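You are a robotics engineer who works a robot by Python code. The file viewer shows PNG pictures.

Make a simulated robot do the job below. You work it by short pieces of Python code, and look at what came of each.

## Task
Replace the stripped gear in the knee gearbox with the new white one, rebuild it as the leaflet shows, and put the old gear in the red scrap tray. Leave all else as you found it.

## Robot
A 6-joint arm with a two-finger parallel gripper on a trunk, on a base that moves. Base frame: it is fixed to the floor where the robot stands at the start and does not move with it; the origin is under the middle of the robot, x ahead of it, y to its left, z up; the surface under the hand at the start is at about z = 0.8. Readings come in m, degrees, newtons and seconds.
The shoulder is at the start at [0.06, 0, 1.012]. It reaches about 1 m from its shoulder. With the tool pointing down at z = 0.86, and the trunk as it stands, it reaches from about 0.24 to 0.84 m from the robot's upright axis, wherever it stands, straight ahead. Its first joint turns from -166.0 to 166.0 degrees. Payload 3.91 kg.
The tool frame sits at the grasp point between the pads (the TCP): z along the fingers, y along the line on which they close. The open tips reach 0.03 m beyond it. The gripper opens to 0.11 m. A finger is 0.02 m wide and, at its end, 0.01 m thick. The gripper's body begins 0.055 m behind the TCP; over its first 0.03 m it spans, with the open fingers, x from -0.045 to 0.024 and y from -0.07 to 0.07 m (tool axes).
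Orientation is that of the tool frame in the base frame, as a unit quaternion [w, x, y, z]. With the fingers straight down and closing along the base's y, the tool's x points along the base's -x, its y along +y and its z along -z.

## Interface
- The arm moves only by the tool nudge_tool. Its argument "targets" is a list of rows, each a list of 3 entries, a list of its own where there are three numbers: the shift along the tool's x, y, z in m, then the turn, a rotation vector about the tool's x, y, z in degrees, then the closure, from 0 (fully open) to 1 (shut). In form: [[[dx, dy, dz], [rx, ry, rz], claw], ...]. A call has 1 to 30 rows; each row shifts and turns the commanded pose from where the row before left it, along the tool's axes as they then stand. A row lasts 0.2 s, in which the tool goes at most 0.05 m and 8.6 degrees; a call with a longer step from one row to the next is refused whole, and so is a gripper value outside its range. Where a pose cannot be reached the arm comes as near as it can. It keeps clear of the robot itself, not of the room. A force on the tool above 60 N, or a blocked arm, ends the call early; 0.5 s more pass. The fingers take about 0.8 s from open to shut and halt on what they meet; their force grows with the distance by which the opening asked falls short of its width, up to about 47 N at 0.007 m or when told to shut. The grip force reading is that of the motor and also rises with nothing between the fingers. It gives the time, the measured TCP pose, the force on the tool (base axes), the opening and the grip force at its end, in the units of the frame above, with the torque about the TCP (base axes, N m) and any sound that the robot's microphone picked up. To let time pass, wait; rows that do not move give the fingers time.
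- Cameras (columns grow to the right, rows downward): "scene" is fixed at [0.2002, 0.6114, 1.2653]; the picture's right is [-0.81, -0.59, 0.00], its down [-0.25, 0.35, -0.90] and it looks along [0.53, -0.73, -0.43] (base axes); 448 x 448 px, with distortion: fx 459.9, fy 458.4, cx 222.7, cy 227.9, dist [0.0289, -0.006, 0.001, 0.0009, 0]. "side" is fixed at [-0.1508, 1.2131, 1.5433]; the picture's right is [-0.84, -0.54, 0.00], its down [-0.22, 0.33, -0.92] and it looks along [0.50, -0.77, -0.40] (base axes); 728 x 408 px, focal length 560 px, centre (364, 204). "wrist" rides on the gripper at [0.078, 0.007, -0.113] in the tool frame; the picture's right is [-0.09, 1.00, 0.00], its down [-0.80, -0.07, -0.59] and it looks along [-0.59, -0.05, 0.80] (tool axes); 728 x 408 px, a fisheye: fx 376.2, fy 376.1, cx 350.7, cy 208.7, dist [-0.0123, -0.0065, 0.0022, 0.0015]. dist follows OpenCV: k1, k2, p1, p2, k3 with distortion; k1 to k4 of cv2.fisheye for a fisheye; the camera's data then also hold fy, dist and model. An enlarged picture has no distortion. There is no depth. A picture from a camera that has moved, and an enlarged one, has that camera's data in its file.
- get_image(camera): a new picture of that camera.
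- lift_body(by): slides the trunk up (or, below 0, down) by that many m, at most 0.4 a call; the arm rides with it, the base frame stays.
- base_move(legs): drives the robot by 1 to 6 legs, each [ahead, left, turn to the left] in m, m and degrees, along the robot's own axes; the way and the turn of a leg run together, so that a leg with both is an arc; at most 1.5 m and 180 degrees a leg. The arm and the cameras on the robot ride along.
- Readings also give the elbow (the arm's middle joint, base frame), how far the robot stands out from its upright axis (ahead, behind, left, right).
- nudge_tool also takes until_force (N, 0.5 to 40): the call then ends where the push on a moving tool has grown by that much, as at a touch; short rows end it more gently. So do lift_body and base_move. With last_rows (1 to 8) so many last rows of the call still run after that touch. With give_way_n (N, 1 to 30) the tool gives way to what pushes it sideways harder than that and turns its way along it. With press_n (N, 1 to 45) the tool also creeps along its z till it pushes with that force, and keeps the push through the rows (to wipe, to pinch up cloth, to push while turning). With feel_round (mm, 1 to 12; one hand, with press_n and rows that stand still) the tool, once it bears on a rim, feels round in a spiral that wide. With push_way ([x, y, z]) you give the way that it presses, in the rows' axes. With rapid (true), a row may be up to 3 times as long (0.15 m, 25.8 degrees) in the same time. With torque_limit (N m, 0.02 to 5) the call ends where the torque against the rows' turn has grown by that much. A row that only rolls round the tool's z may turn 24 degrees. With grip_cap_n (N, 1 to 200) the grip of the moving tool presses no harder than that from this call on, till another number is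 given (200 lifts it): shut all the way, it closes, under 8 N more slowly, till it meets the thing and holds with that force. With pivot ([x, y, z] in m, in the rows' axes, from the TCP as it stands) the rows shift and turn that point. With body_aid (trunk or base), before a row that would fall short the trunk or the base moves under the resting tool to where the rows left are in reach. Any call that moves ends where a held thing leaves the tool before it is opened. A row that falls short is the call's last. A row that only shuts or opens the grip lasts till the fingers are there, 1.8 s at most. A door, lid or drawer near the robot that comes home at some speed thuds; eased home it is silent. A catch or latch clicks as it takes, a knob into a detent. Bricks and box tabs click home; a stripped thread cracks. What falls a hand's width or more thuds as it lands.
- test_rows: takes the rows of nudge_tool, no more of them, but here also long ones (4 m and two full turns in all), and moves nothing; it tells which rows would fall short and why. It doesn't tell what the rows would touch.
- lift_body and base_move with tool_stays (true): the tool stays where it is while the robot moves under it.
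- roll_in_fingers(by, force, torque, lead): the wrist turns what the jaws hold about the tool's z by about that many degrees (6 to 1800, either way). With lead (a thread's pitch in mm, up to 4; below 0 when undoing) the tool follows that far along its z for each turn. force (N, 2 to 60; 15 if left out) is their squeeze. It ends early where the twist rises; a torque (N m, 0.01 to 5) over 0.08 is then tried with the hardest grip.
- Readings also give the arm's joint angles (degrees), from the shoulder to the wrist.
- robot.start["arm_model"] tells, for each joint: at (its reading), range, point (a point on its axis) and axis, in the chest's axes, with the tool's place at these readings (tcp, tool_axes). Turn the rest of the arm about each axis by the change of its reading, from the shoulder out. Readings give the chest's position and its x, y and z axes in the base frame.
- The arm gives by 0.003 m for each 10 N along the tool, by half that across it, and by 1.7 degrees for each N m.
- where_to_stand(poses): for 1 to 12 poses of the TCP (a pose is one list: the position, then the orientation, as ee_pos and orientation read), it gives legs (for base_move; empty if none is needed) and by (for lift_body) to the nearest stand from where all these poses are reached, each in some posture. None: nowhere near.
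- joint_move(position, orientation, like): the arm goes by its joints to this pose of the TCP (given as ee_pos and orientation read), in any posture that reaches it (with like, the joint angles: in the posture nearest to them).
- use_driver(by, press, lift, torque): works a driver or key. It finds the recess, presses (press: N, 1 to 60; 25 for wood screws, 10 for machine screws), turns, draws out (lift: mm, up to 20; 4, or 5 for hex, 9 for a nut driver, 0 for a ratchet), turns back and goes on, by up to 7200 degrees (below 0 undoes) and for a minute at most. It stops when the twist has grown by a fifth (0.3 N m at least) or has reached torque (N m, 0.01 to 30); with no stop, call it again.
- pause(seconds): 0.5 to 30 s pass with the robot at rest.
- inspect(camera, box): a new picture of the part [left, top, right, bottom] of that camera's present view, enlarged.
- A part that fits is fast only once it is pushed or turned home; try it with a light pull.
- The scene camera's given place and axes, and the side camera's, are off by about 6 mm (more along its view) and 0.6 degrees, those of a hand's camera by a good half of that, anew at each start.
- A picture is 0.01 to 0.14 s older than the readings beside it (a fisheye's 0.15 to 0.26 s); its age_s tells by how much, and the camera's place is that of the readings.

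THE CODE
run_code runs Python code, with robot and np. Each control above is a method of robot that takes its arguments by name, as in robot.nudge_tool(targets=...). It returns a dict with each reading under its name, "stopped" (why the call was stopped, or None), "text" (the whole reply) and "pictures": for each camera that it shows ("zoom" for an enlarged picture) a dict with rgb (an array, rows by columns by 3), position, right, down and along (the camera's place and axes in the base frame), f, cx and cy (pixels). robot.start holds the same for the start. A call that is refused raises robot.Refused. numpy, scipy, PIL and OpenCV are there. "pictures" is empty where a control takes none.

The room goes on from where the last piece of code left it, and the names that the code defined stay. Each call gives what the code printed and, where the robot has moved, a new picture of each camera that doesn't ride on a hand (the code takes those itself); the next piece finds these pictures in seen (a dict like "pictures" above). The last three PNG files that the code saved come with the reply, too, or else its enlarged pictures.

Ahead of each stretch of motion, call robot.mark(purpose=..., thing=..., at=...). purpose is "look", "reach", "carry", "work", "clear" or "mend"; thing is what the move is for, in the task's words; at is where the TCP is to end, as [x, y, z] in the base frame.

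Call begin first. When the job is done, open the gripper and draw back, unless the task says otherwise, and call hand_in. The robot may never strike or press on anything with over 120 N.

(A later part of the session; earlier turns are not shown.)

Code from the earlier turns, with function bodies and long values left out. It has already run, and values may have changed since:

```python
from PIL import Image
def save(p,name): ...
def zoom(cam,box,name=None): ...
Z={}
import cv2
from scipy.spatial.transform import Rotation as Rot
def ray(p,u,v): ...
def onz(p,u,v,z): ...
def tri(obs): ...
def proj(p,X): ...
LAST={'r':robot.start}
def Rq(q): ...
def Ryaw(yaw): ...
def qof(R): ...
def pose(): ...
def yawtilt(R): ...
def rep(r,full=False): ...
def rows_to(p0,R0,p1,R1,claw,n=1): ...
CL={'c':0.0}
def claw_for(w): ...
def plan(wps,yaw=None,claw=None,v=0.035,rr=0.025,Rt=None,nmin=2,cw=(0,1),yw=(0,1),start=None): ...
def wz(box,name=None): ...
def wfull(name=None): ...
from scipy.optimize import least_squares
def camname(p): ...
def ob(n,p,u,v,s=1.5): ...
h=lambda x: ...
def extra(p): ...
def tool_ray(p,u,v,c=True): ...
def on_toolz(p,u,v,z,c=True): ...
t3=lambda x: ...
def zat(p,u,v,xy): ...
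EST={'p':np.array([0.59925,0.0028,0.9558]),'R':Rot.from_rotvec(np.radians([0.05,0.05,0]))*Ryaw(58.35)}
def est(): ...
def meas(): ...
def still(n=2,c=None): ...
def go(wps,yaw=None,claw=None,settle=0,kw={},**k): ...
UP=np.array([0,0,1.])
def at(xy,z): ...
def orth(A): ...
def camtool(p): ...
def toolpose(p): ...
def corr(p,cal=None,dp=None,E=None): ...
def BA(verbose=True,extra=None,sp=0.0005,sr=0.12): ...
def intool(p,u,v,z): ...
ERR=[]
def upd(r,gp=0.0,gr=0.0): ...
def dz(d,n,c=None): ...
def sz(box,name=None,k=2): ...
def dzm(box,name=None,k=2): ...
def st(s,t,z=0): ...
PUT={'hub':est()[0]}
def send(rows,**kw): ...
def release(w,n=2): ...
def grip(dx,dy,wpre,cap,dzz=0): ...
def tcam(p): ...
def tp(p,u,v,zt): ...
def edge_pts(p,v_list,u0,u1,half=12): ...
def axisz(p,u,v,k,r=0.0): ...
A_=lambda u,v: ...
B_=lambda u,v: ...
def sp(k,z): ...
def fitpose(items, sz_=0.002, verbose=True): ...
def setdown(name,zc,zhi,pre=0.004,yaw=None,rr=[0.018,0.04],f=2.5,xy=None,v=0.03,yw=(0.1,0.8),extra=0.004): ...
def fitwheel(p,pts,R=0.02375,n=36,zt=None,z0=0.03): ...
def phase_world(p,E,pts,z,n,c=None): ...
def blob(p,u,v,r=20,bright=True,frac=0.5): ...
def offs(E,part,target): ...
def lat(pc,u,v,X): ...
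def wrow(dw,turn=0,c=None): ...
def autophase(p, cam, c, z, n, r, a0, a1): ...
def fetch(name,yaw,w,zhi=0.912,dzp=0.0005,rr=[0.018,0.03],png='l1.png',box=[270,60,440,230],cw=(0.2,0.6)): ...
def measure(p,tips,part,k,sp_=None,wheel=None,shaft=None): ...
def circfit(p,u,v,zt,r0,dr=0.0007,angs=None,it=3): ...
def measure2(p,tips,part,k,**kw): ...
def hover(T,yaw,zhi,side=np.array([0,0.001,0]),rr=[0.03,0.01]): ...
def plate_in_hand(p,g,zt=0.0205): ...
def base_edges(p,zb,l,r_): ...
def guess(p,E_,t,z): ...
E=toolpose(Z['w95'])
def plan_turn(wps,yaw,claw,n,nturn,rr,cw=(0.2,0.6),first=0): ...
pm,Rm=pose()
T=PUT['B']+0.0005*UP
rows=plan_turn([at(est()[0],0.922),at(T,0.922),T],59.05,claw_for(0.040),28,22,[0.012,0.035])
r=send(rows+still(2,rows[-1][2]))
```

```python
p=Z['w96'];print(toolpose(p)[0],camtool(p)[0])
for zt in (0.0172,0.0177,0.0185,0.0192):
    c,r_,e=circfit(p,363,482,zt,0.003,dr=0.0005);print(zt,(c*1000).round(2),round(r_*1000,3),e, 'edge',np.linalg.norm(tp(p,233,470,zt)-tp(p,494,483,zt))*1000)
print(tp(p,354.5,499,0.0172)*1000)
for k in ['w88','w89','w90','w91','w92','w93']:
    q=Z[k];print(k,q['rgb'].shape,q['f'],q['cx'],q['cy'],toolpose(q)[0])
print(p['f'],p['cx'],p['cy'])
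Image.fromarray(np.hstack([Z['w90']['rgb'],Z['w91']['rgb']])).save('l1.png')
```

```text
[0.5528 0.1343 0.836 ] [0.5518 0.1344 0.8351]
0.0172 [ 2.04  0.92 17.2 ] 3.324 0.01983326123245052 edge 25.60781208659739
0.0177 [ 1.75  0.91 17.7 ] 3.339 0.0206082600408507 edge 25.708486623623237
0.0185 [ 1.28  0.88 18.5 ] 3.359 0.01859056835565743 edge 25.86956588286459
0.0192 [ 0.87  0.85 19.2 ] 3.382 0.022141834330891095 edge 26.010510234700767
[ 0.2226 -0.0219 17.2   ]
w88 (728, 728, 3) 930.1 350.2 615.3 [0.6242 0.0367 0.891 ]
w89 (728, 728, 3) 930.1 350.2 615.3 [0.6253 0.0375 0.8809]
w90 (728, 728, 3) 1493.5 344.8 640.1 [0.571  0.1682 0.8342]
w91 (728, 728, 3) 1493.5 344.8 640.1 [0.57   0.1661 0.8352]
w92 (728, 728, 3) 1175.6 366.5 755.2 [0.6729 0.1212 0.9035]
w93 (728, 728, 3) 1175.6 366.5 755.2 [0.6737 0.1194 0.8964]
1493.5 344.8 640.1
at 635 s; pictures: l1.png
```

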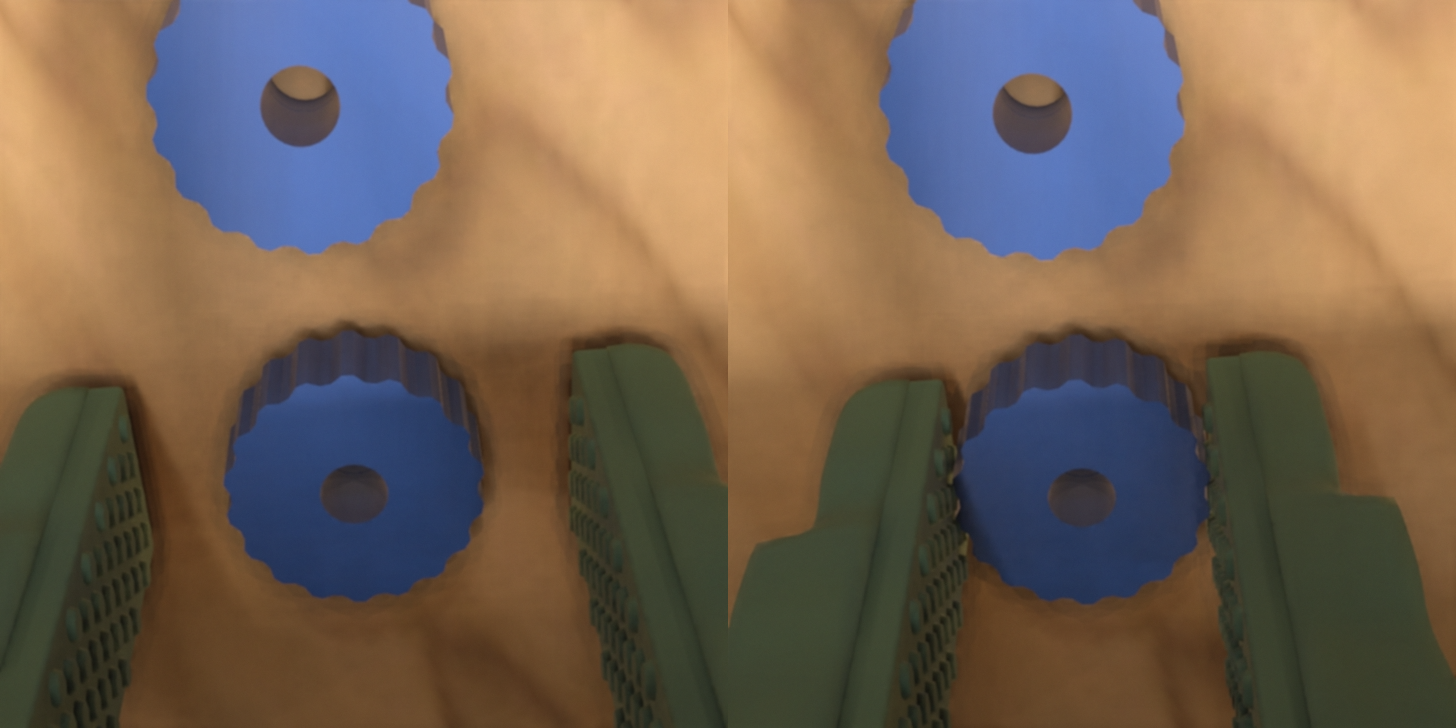

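```python
def nutfit(p,u,v,zt):
    # outer rim of the top face: fit with scallops averaged
    cam=tcam(p);c=onz(cam,u,v,zt)[:2];img=cv2.GaussianBlur(p['rgb'].astype(np.float32),(0,0),1.0)
    g0=img[...,2]-img[...,0]
    P=[];A=np.radians(np.arange(0,360,1.5));rs=np.linspace(0.0110,0.0142,81)
    for a in A:
        X=np.c_[c[0]+rs*np.cos(a),c[1]+rs*np.sin(a),np.full(len(rs),zt)];uv=proj(cam,X).astype(np.float32)
        g=cv2.remap(g0,uv[:,:1].copy(),uv[:,1:].copy(),cv2.INTER_LINEAR)[:,0];d=g[:-4]-g[4:];i=np.argmax(d);P.append(X[i+2,:2])
    P=np.array(P)
    s=least_squares(lambda x:(np.linalg.norm(P-x[:2],axis=1)-x[2])*1000,np.r_[c,0.0125],loss='soft_l1',f_scale=0.4,x_scale=1e-3)
    return s.x*1000
for k,u,v in [('w90',354,493),('w91',353.5,497),('w96',363,482)]:
    print(k,nutfit(Z[k],u,v,0.0172).round(3),circfit(Z[k],u,v,0.0172,0.0033,dr=0.0005))
# hub in this picture, for its height/position
print(tp(Z['w96'],310,189,0.0182)*1000)
```

```text
w90 [ 0.82  -0.078 12.597] (array([ 0.0008, -0.    ,  0.0172]), np.float64(0.0033381885490247724), 0.0177011427749008)
w91 [ 0.409 -0.114 12.507] (array([ 0.0004, -0.0001,  0.0172]), np.float64(0.0033421823353244886), 0.021077437444479714)
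w96 [ 2.06   0.915 12.52 ] (array([0.002 , 0.0009, 0.0172]), np.float64(0.0033343648247984503), 0.026169483781743545)
[31.2683 -1.2748 18.2   ]
at 635 s; pictures: none, as the robot has not moved
```

```python
rows=[[[0.0008,0.00045,0.00015],[0,0,0],claw_for(0.035)],[[0.0008,0.00045,0.00015],[0,0,0],claw_for(0.033)],[[0,0,0],[0,0,0],1.0]]+still(2,1.0)
r=send(rows,grip_cap_n=20)
Z['w97']=wz([270,60,440,230],'l1.png')
print(nutfit(Z['w97'],354,497,0.0172).round(3),circfit(Z['w97'],354,497,0.0172,0.0033,dr=0.0009))
```

```text
t 637.7 pos [0.5499 0.134  0.8354] yaw 59.23 tilt [ 0.06 -0.1 ] F [0.8, -0.5, 2.4] T [-0.02, -0.08, -0.02] w 0.0252 g 17.1 stop None
    mean force: [0.47, -0.55, 2.24]
    joints allow a turn about the tool's z of: [220.0, -120.0]
    est [0.55   0.1329 0.8345] err mm [-0.05  1.14  0.9 ] deg [-0.1  -0.06  0.18]
[ 0.144 -0.078 12.447] (array([ 0.0001, -0.0001,  0.0172]), np.float64(0.003327883302337227), 0.02663927688181865)
at 638 s; pictures: scene, side, l1.png
```

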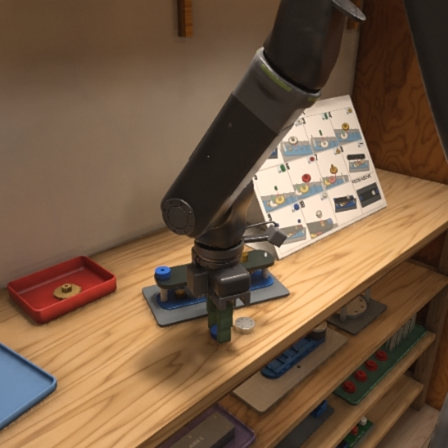

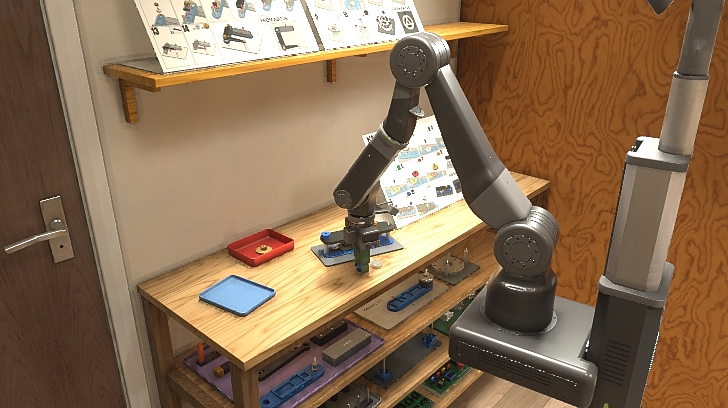

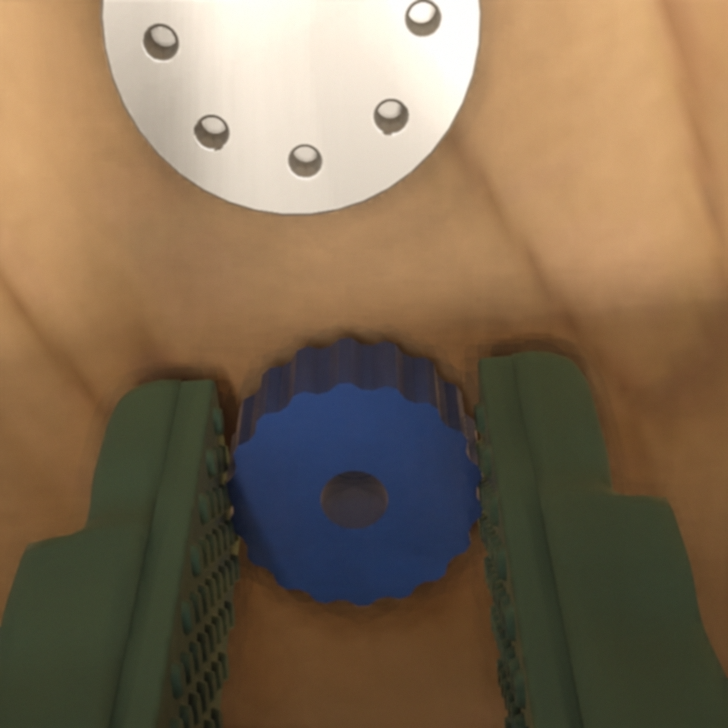

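```python
Z['w97b']=wz([230,0,460,230])
T=sp('B',0.9015)
robot.mark(purpose='carry',thing='second blue thumb nut',at=[float(x) for x in T])
r=hover(T,59.05,0.922)
Z['w98']=wz([255,40,455,240],'l1.png')
Z['s98']=sz([225,225,300,300],'l2.png')
Z['w98f']=wfull('l3.png')
```

```text
t 641.8 pos [ 0.5748 -0.0441  0.902 ] yaw 59.23 tilt [0. 0.] F [1.1, -0.2, 0.1] T [0.02, 0.02, 0.0] w 0.0252 g 17.4 stop None
    mean force: [-0.25, 0.14, -0.23]
    joints allow a turn about the tool's z of: [240.0, -90.0]
    est [ 0.5753 -0.0434  0.9015] err mm [-0.46 -0.71  0.5 ] deg [ 0.   -0.    0.18]
at 642 s; pictures: scene, side, l1.png, l2.png, l3.png
```

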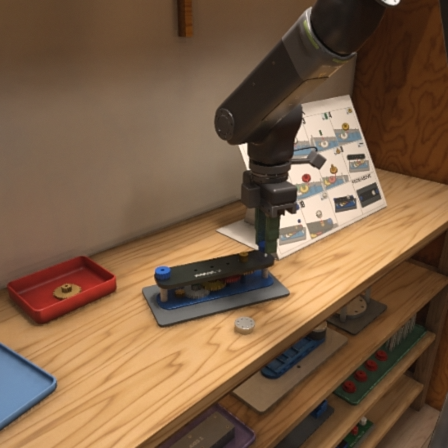

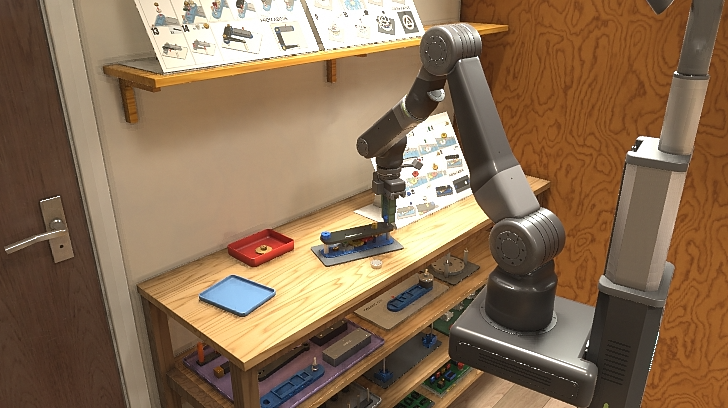

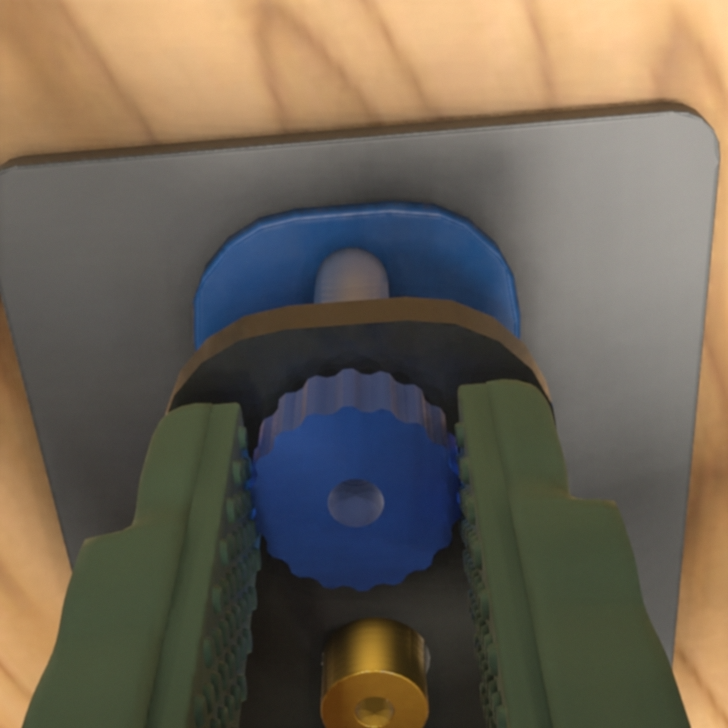

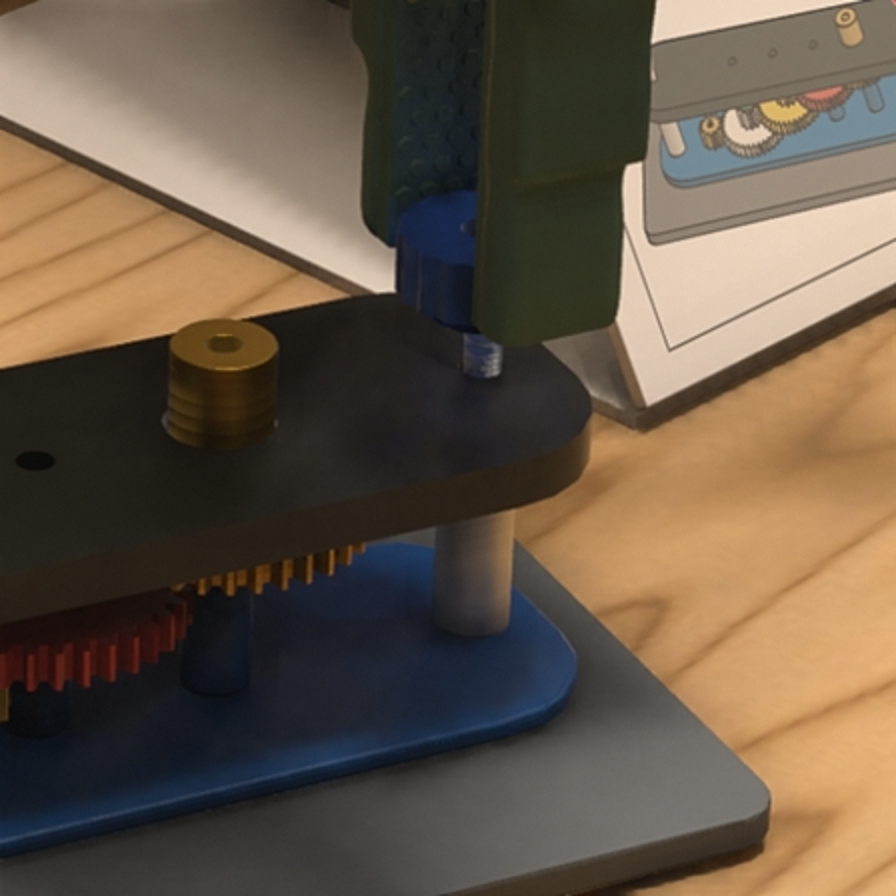

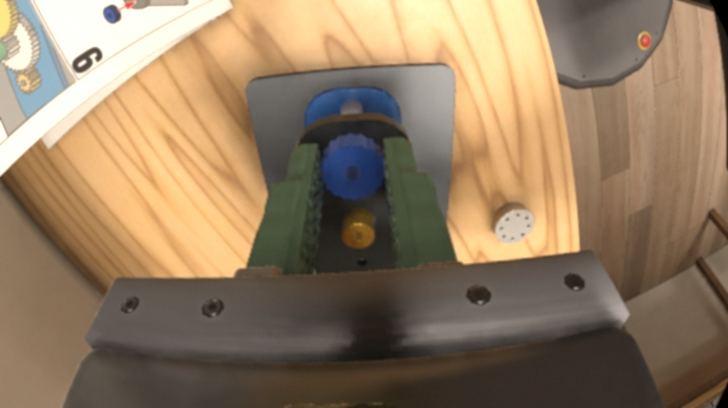

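```python
p=Z['w98']
Z['w98b']=wz([300,180,420,300],'l1.png')
Z['s98b']=sz([245,230,285,270],'l2.png')
print(toolpose(p)[0])
e=est()[0]
print('shaft',tp(p,374.5,712,0.9015-0.8733)*1000)
for z in (0.82,0.825,0.83): print('pillar',z,tp(p,352,298,0.9015-z)*1000, np.linalg.norm(tp(p,315,300,0.9015-z)-tp(p,389,296,0.9015-z))*1000)
print('nut',circfit(p,356,503,0.0172,0.0033,dr=0.0006))
pc=corr(Z['s98']);X=sp('B',0.865)
for nm,u,v in [('stud',482.5,360),('pillar',473,600),('nut left',396,250),('bore left',461,228),('shaft',223,343)]:
    print(nm,lat(pc,h(u),h(v),X))
```

```text
[ 0.5746 -0.0441  0.9019]
shaft [-42.3855  -0.8293  28.2   ]
pillar 0.82 [-0.1926 -0.4546 81.5   ] 11.966892193320627
pillar 0.825 [ 1.8102 -0.2838 76.5   ] 11.654409984259598
pillar 0.83 [ 3.8129 -0.113  71.5   ] 11.341927775198569
nut (array([ 0.0001, -0.0001,  0.0172]), np.float64(0.0033537641881817653), 0.026920480960007)
stud (0.019549526836559587, array([0.8686, 0.4955]))
pillar (-0.1081608786002556, array([0.8687, 0.4953]))
nut left (13.739614902937412, array([0.8593, 0.5115]))
bore left (4.094093828164042, array([0.8659, 0.5002]))
shaft (39.56914540120198, array([0.8409, 0.5412]))
at 642 s; pictures: l1.png, l2.png
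```

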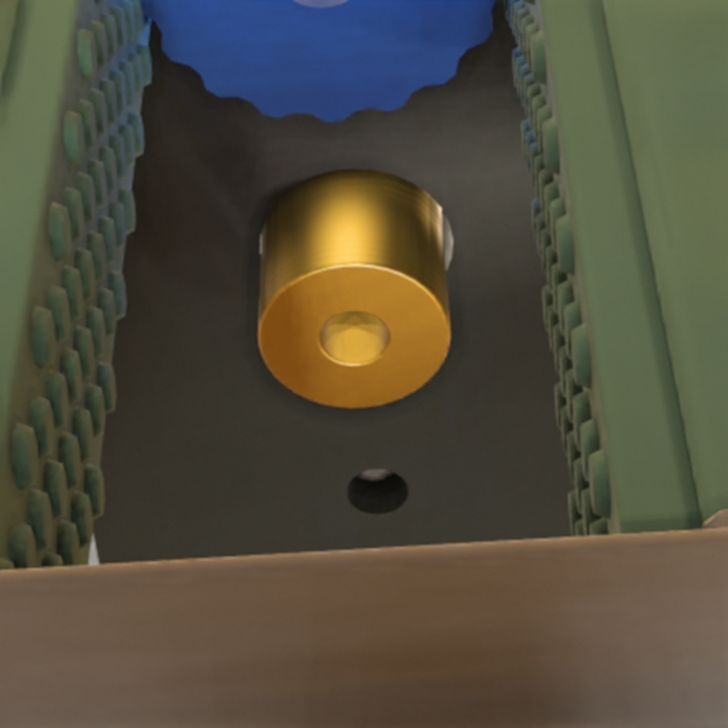

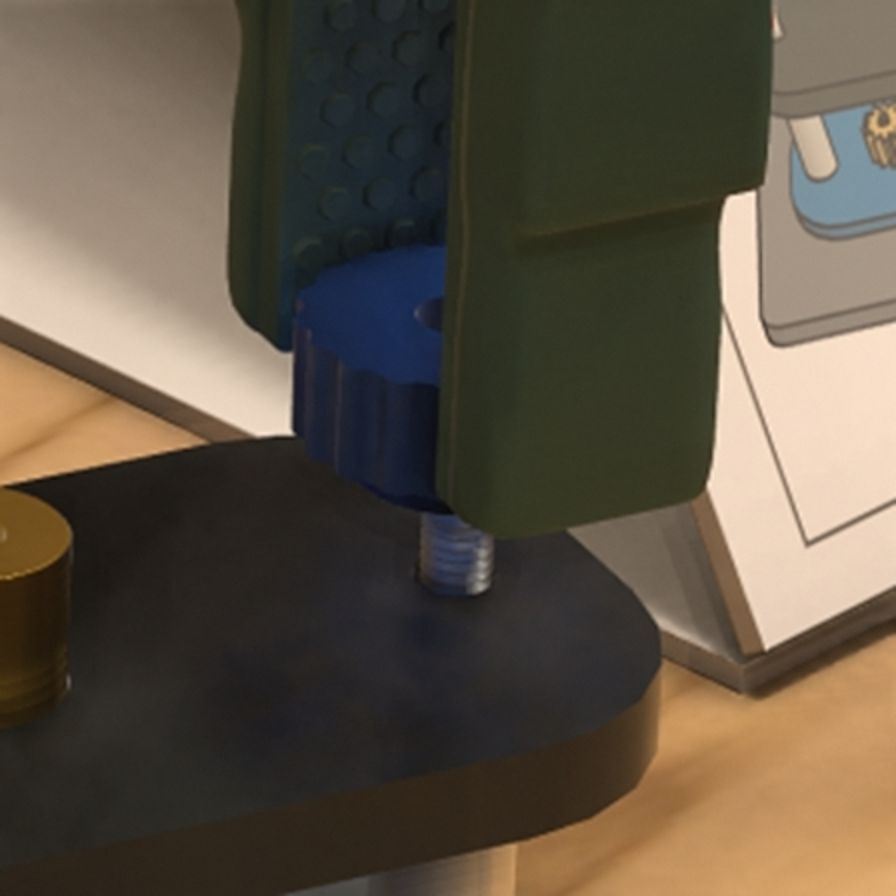

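```python
q=Z['w98b']
for zt in (0.0277,0.0282,0.0287,0.0292):
    c,r_,e=circfit(q,354,337,zt,0.008,dr=0.0006);print(zt,(c*1000).round(2),round(r_*1000,3),round(e,3))
for zt in (0.0413,0.0418):
    c,r_,e=circfit(q,378,491,zt,0.003,dr=0.0006);print(zt,(c*1000).round(2),round(r_*1000,3),round(e,3))
pc=corr(Z['s98b']);X=sp('B',0.865)
for nm,u,v in [('stud l',419,550),('stud r',495,550),('nut left',293,340),('bore left',415,314),('shaft r',72,540)]:
    print(nm,lat(pc,h(u),h(v),X))
print(zat(Z['s98b'],h(455),h(314),X), zat(Z['s98b'],h(457),h(577),X))
Rm=est()[1].as_matrix();print(Rm)
```

```text
0.0277 [-41.76  -0.89  27.7 ] 7.784 0.034
0.0282 [-42.2  -0.9  28.2] 7.816 0.035
0.0287 [-42.62  -0.93  28.7 ] 7.845 0.035
0.0292 [-43.05  -0.96  29.2 ] 7.873 0.033
0.0413 [-72.86  -0.81  41.3 ] 2.927 0.028
0.0418 [-73.35  -0.83  41.8 ] 2.94 0.035
stud l (3.040706111433979, array([0.8666, 0.499 ]))
stud r (-3.091125184289436, array([0.8707, 0.4918]))
nut left (13.823279660882264, array([0.8592, 0.5116]))
bore left (4.138105194750834, array([0.8659, 0.5003]))
shaft r (31.1659537874936, array([0.847 , 0.5316]))
[ 0.5761 -0.0432  0.8833] [ 0.5752 -0.0438  0.8593]
[[-0.5143 -0.8576 -0.    ]
 [-0.8576  0.5143 -0.    ]
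 [ 0.      0.     -1.    ]]
at 642 s; pictures: none, as the robot has not moved
```

```python
rows=[[[0.00026,-0.00014,0.0005],[0,0,0],1.0]]*5+[[[0,0,0.0007],[0,0,0],1.0]]*8
r=send(rows,until_force=4)
import time; time.sleep(0.4)
Z['w99']=wz([300,180,420,300],'l1.png')
Z['s99']=sz([245,230,285,270],'l2.png')
q=Z['w99'];print(toolpose(q)[0])
```

```text
t 644.4 pos [ 0.5738 -0.0452  0.8967] yaw 59.23 tilt [0. 0.] F [2.1, 0.1, -0.7] T [-0.01, -0.04, -0.02] w 0.0252 g 17.1 stop stopped in row 11: the force on the tool changed by as much as was asked; the commanded pose now lies on the row's line, as far along as the tool got
    joints allow a turn about the tool's z of: [240.0, -90.0]
    stopped in row 11: the force on the tool changed by as much as was asked; the commanded pose now lies on the row's line, as far along as the tool got
    est [ 0.5752 -0.0449  0.8967] err mm [-1.39 -0.33  0.  ] deg [ 0.   -0.    0.18]
[ 0.5739 -0.0455  0.8972]
at 644 s; pictures: scene, side, l1.png, l2.png
```

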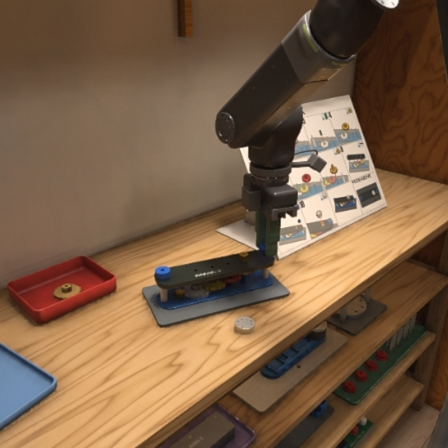

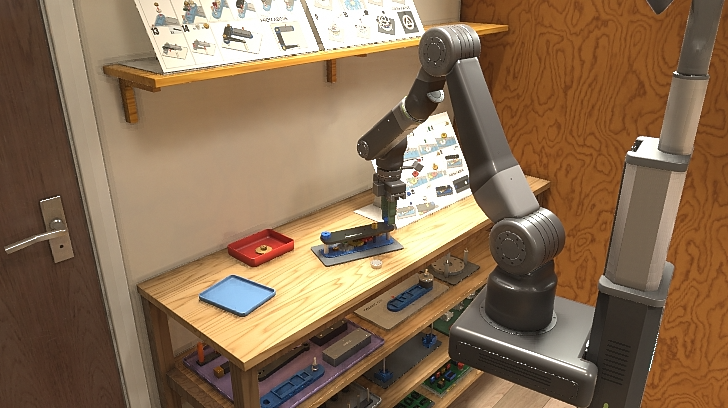

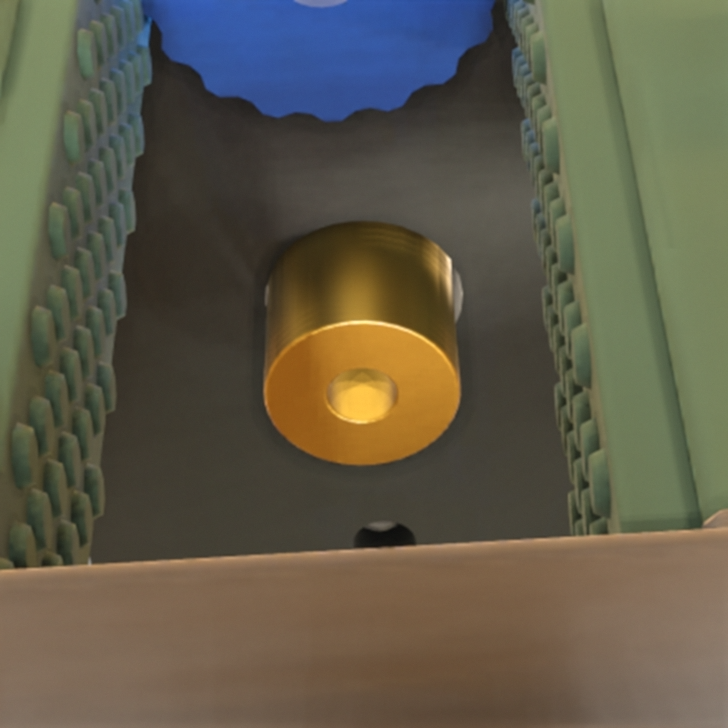

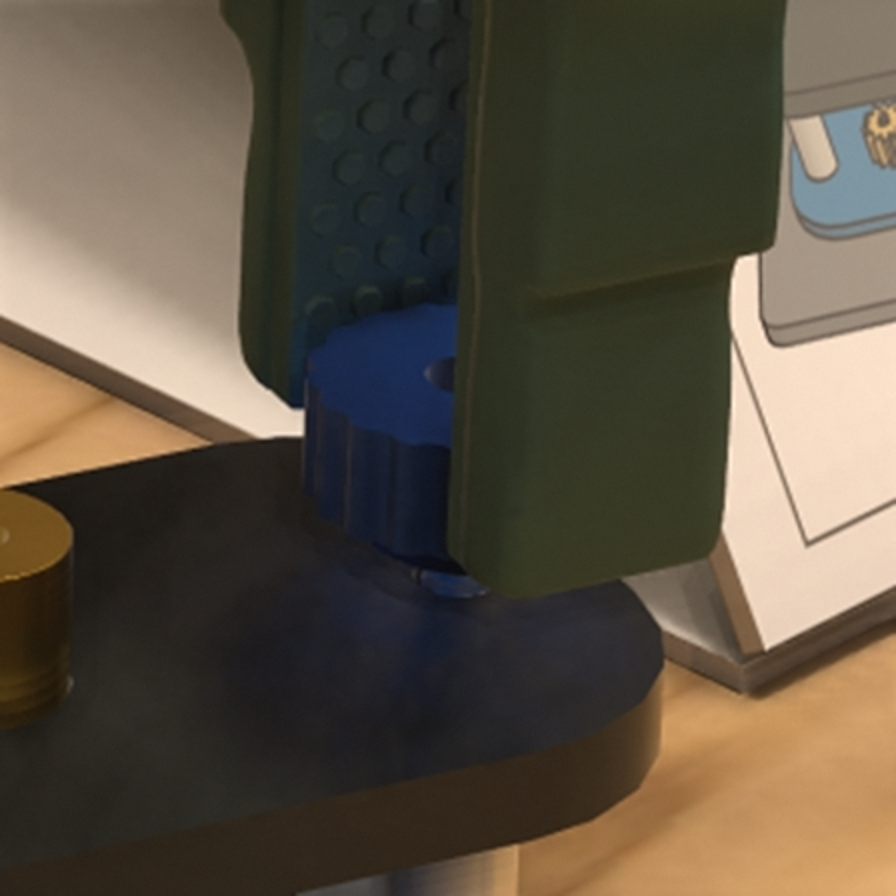

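```python
q=Z['w99']
for zt in (0.0227,0.0232,0.0237,0.0242):
    c,r_,e=circfit(q,362,394,zt,0.008,dr=0.0006);print(zt,(c*1000).round(2),round(r_*1000,3),round(e,3))
pc=corr(Z['s99']);X=sp('B',0.865)
for nm,u,v in [('stud l',421,580),('nut left',304,400),('bore left',424,374),('shaft r',74,540)]:
    print(nm,lat(pc,h(u),h(v),X))
print(zat(Z['s99'],h(466),h(374),X))
for k in ['s92','s93','s94']:
    print(k,Z[k]['rgb'].shape,Z[k]['f'])
print([(round(t,1),p.round(4),s) for t,p,e,er,s in ERR[-9:]])
Image.fromarray(np.hstack([Z['s93']['rgb'],Z['s94']['rgb'],Z['s95']['rgb']])).save('l1.png')
```

```text
0.0227 [-43.53  -0.46  22.7 ] 7.834 0.038
0.0232 [-43.98  -0.49  23.2 ] 7.867 0.042
0.0237 [-44.43  -0.52  23.7 ] 7.887 0.039
0.0242 [-44.88  -0.54  24.2 ] 7.921 0.039
stud l (2.778881743229645, array([0.8668, 0.4987]))
nut left (12.770222226963364, array([0.86  , 0.5104]))
bore left (3.2219159349868596, array([0.8665, 0.4992]))
shaft r (31.003671793907245, array([0.8471, 0.5314]))
[ 0.5751 -0.0438  0.8779]
s92 (448, 448, 3) 5134.0
s93 (448, 448, 3) 5134.0
s94 (448, 448, 3) 5134.0
[(498.1, array([0.5697, 0.1663, 0.8356]), None), (501.7, array([0.6729, 0.1215, 0.9036]), None), (503.6, array([0.6731, 0.1199, 0.8959]), "stopped in row 7: the force on the tool changed by as much as was asked; the commanded pose now lies on the row's line, as far along as the tool got"), (504.0, array([0.6731, 0.1199, 0.8959]), None), (504.4, array([0.6732, 0.1199, 0.8959]), None), (635.3, array([0.5537, 0.1341, 0.8369]), None), (637.7, array([0.5499, 0.134 , 0.8354]), None), (641.8, array([ 0.5748, -0.0441,  0.902 ]), None), (644.4, array([ 0.5738, -0.0452,  0.8967]), "stopped in row 11: the force on the tool changed by as much as was asked; the commanded pose now lies on the row's line, as far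 along as the tool got")]
at 644 s; pictures: l1.png
```

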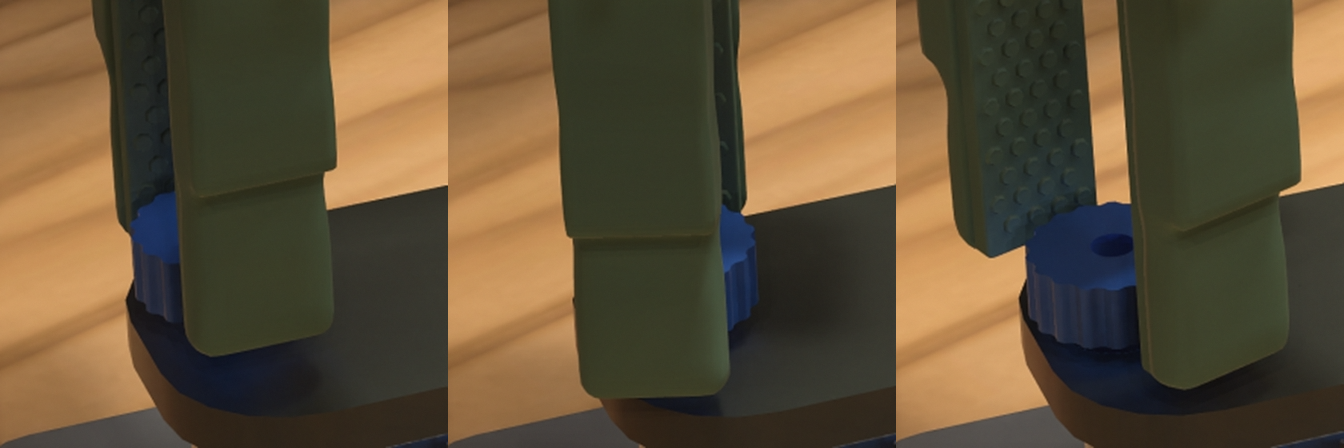

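```python
robot.mark(purpose='work',thing='second blue thumb nut',at=[float(x) for x in sp('B',0.8915)])
r=send([[[-0.0001,-0.00015,0.00045],[0,0,0],1.0]]*2)
r=robot.roll_in_fingers(by=1800,force=20,torque=0.3,lead=1.0);rep(r,True)
time.sleep(0.4)
Z['w100']=wfull('l1.png')
Z['s100']=sz([245,230,285,270],'l2.png')
```

```text
t 645.0 pos [ 0.5739 -0.0452  0.8967] yaw 59.08 tilt [-0.06  0.1 ] F [-1.4, 2.0, 4.8] T [0.07, 0.04, 0.02] w 0.0252 g 16.9 stop None
    joints allow a turn about the tool's z of: [240.0, -90.0]
    est [ 0.5755 -0.0449  0.8958] err mm [-1.65 -0.35  0.9 ] deg [0.1  0.06 0.03]
t 705.1 pos [ 0.5745 -0.0455  0.8928] yaw -161.36 tilt [-0.96  0.19] F [-0.4, 0.5, 0.4] T [-0.04, -0.01, -0.01] w 0.0392 g 0.0 stop None
    t: 705.1
    ee_pos: [0.5745, -0.0455, 0.8928]
    orientation: [-0.003, 0.987, 0.162, -0.008]
    ft_force: [-0.4, 0.5, 0.4]
    mean force: [-0.62, -0.18, -0.55]
    wrist_torque: [-0.04, -0.01, -0.01]
    width: 0.0392
    grip_force: 0.0
    joint angles: [15.8, 40.7, 0.0, 89.7, -0.1, 50.5, 145.7]
    elbow: [0.3622, 0.0823, 1.3698]
    trunk travel left (down, up): [-0.427, 0.113]
    robot x, y, heading: [0.0681, 0.1495, 0.3]
    stands out: [0.609, 0.28, 0.28, 0.28]
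    chest position: [0.069, 0.1483, 1.0128]
    chest axes: [[1.0, 0.0026, -0.0012], [-0.0026, 1.0, 0.0006], [0.0012, -0.0006, 1.0]]
    fingers rolled: 1120.0
    strokes: 7
at 705 s; pictures: scene, side, l1.png, l2.png
```

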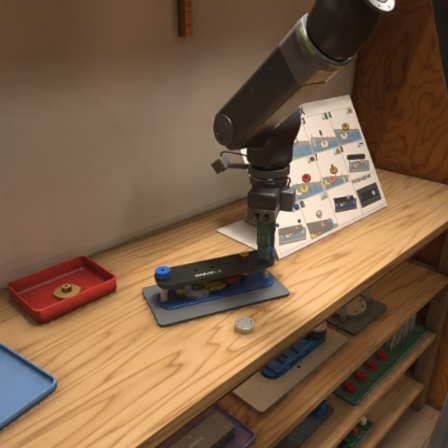

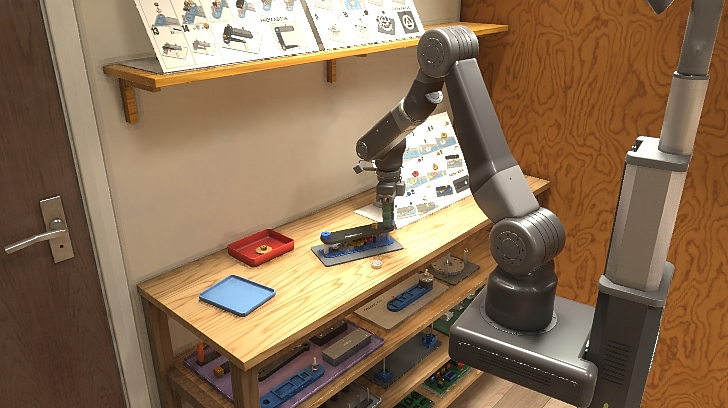

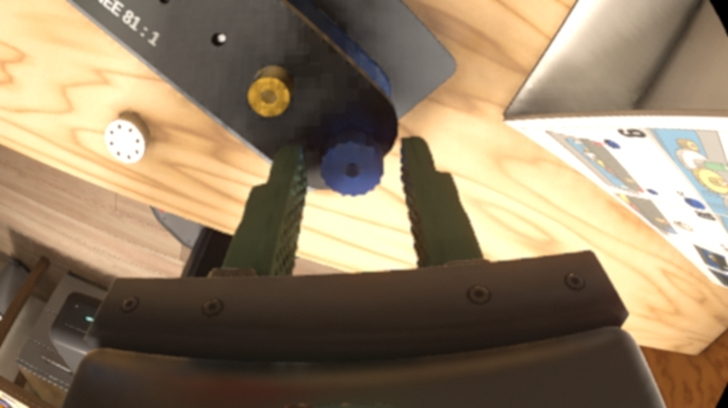

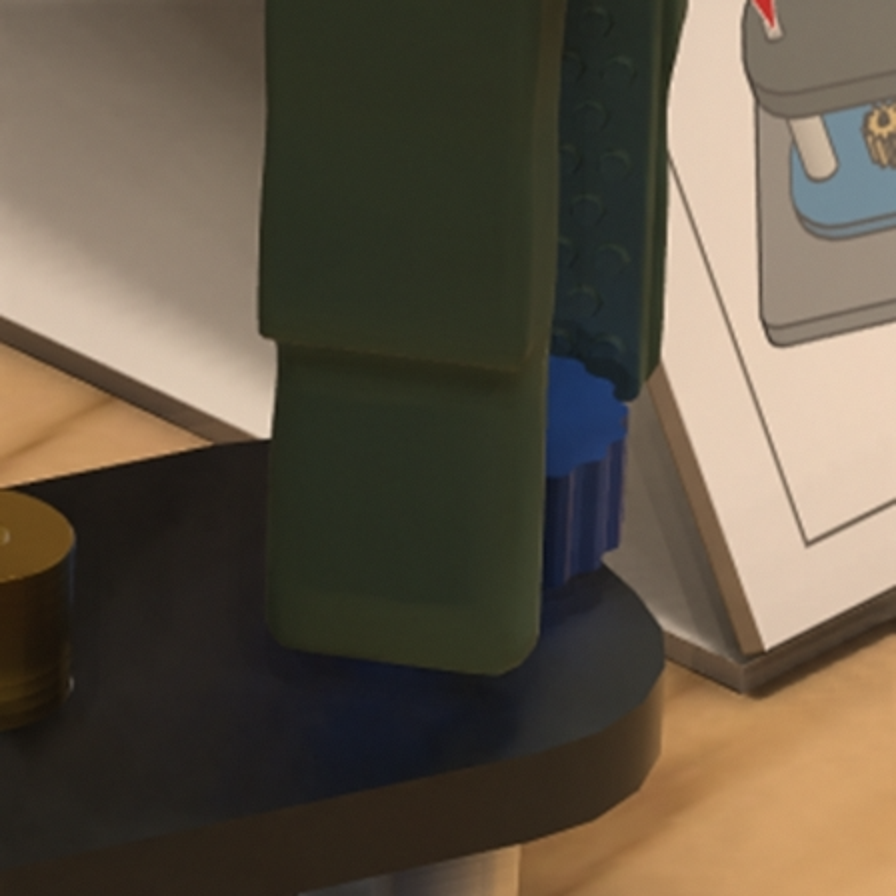

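```python
r=robot.roll_in_fingers(by=900,force=20,torque=0.3,lead=1.0);rep(r,True)
time.sleep(0.4)
Z['w101']=wfull('l1.png')
Z['s101']=sz([245,230,285,270],'l2.png')
Z['d101']=dzm([297,202,418,270],'l3.png')
```

```text
t 758.5 pos [ 0.5744 -0.0455  0.8923] yaw 15.05 tilt [-1.21  0.42] F [0.2, -0.1, -0.1] T [0.0, -0.01, -0.01] w 0.0393 g 0.0 stop the twist at the wrist rose to the torque asked for
    t: 758.5
    ee_pos: [0.5744, -0.0455, 0.8923]
    orientation: [-0.01, -0.131, 0.991, 0.005]
    ft_force: [0.2, -0.1, -0.1]
    mean force: [0.18, 0.04, -0.03]
    wrist_torque: [0.0, -0.01, -0.01]
    width: 0.0393
    grip_force: 0.0
    joint angles: [15.8, 40.8, 0.0, 89.5, 0.0, 50.8, -30.8]
    elbow: [0.3631, 0.0842, 1.3683]
    trunk travel left (down, up): [-0.427, 0.113]
    robot x, y, heading: [0.068, 0.1495, 0.2]
    stands out: [0.582, 0.28, 0.28, 0.28]
    chest position: [0.0689, 0.1483, 1.0128]
    chest axes: [[1.0, 0.0026, -0.0012], [-0.0026, 1.0, 0.0006], [0.0012, -0.0006, 1.0]]
    fingers rolled: 544.0
    strokes: 6
    stopped: the twist at the wrist rose to the torque asked for
at 759 s; pictures: scene, side, l1.png, l2.png, l3.png
```

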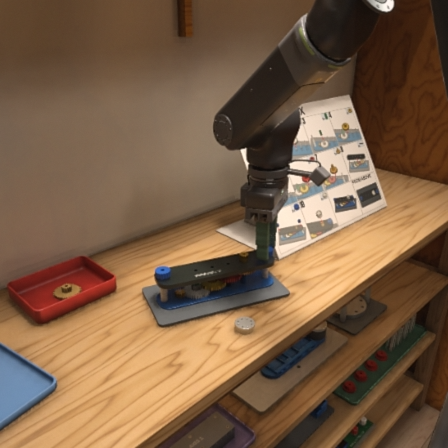

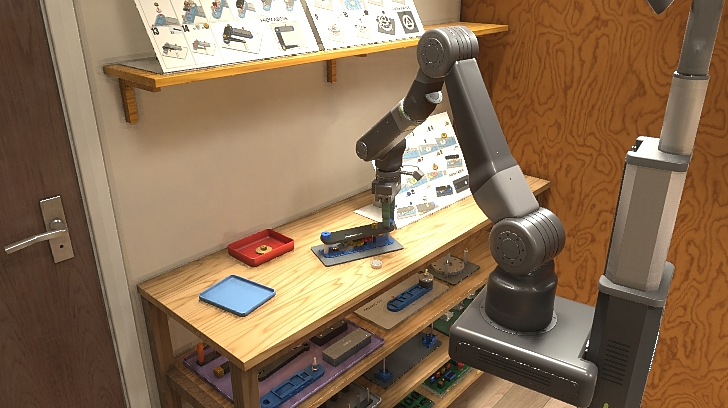

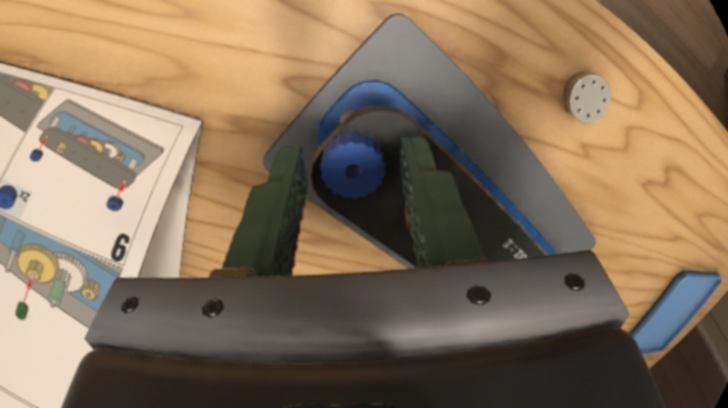

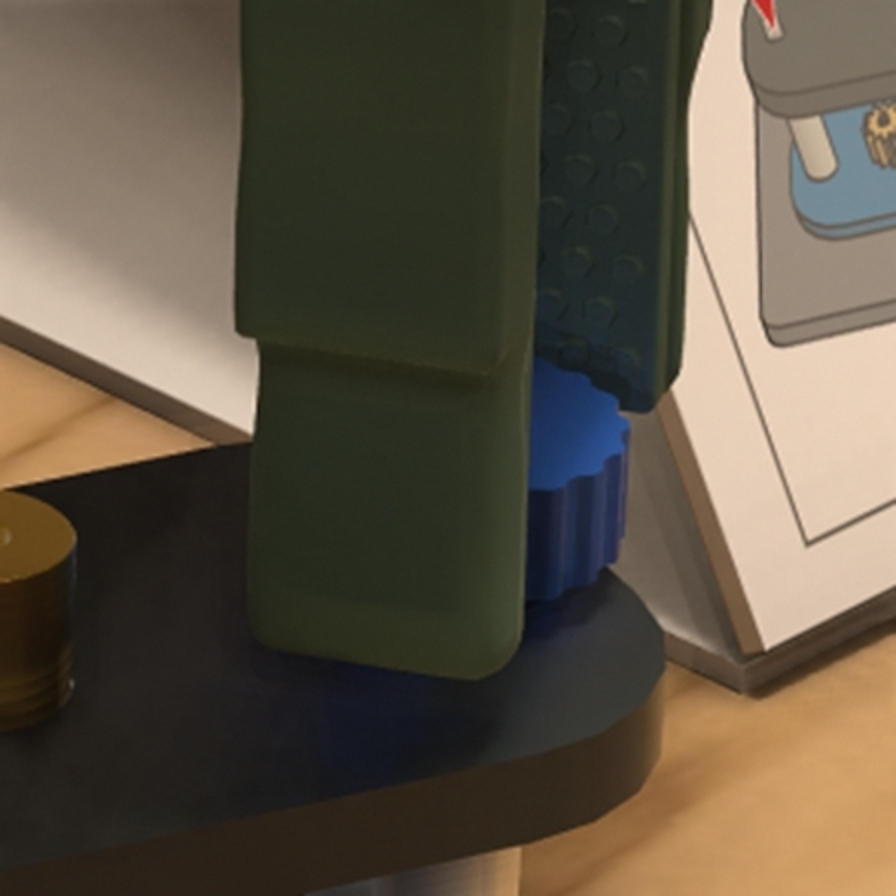

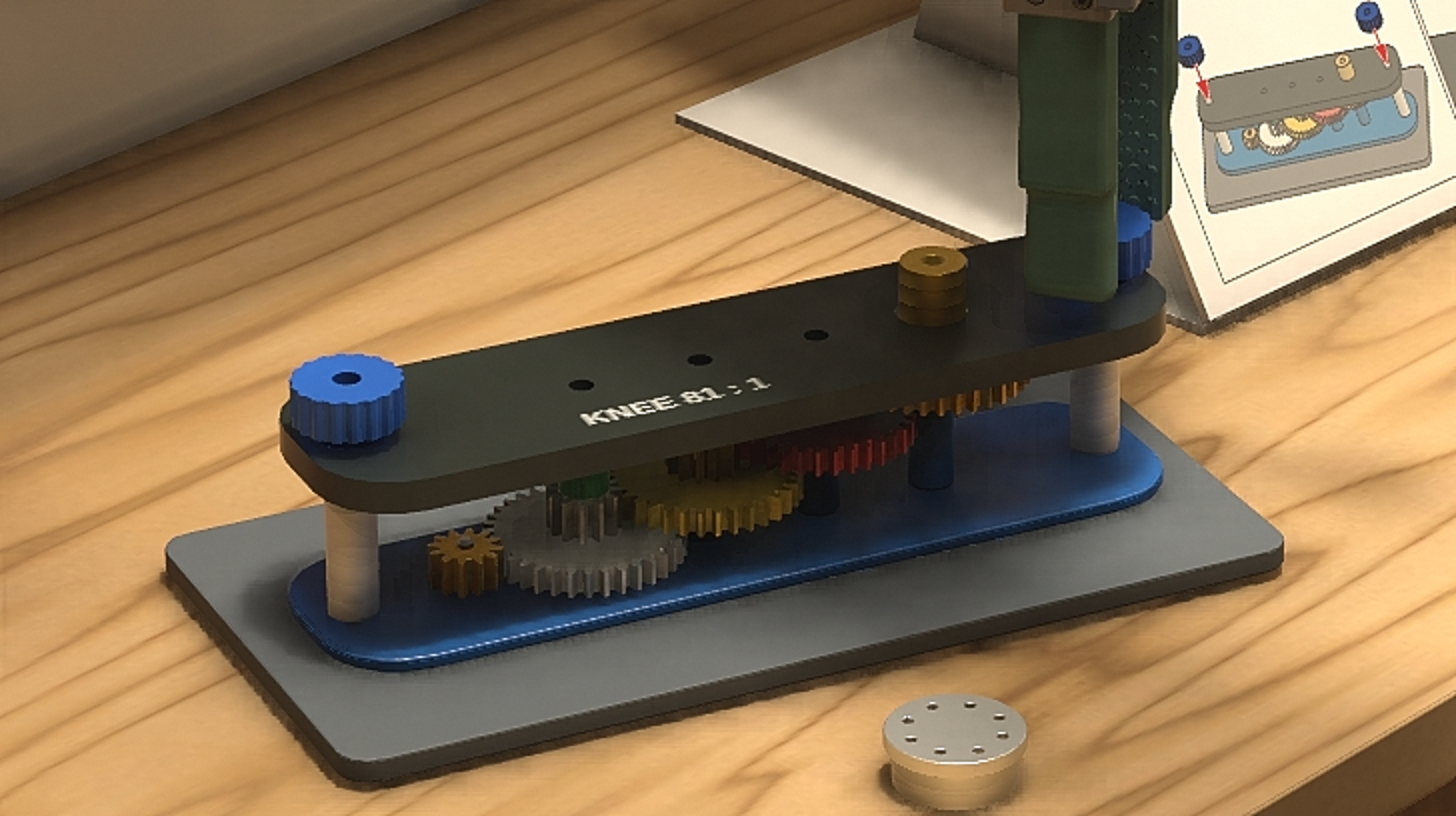

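```python
q=Z['w97b'];save(q,'l1.png')
e=np.array([0.5500,0.1332,0.8345]);R_=Ryaw(59.2)
g=PUT['hub'].copy();g[2]=0.8166
uv=proj(tcam(q),R_.inv().apply(g-e))[0];print(uv)
for zt in (0.0172,0.0179,0.0186):
    c,r_,er=circfit(q,uv[0],uv[1],zt,0.016,dr=0.002,it=5);print(zt,(c*1000).round(2),round(r_*1000,3),round(er,3),e+R_.apply(c))
E=toolpose(Z['w101']);print(E[0],yawtilt(E[1]))
```

```text
[351.9559 256.9845]
0.0172 [44.87 -1.4  17.2 ] 15.308 0.017 [0.5282 0.0939 0.8173]
0.0179 [44.7  -1.44 17.9 ] 15.393 0.018 [0.5284 0.0941 0.8166]
0.0186 [44.52 -1.48 18.6 ] 15.479 0.018 [0.5285 0.0942 0.8159]
[ 0.5749 -0.045   0.893 ] (np.float64(15.0616117676294), array([-1.1896,  0.3843]))
at 759 s; pictures: l1.png
```

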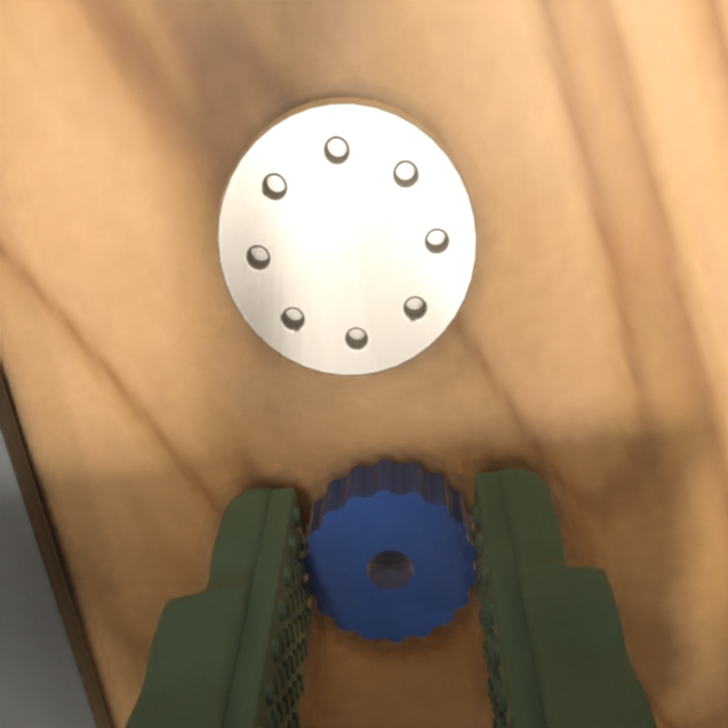

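```python
EST['p']=E[0].copy();EST['R']=E[1];CL['c']=claw_for(0.0393)
PUT['hub']=np.array([0.5284,0.0941,0.8318])
T=PUT['hub']+0.0003*UP
robot.mark(purpose='reach',thing='output hub',at=[float(x) for x in T])
r=go([at(est()[0],0.925),at(T,0.925),T],rr=[0.012,0.035],v=0.026,settle=3,yaw=59.05,claw=claw_for(0.046),yw=(0.12,0.7),cw=(0.2,0.6))
Z['w102']=wz([270,60,440,230],'l1.png')
Z['s102']=sz([210,230,285,305],'l2.png')
```

```text
t 762.0 pos [0.527 0.096 0.831] yaw 58.82 tilt [ 0.16 -0.04] F [0.2, -0.2, 0.3] T [-0.01, 0.02, 0.01] w 0.0461 g 0.0 stop None
    mean force: [-0.11, 0.2, 0.01]
    joints allow a turn about the tool's z of: [230.0, -110.0]
    est [0.5284 0.0941 0.8321] err mm [-1.4  1.9 -1.1] deg [-0.04 -0.16 -0.23]
at 762 s; pictures: scene, side, l1.png, l2.png
```

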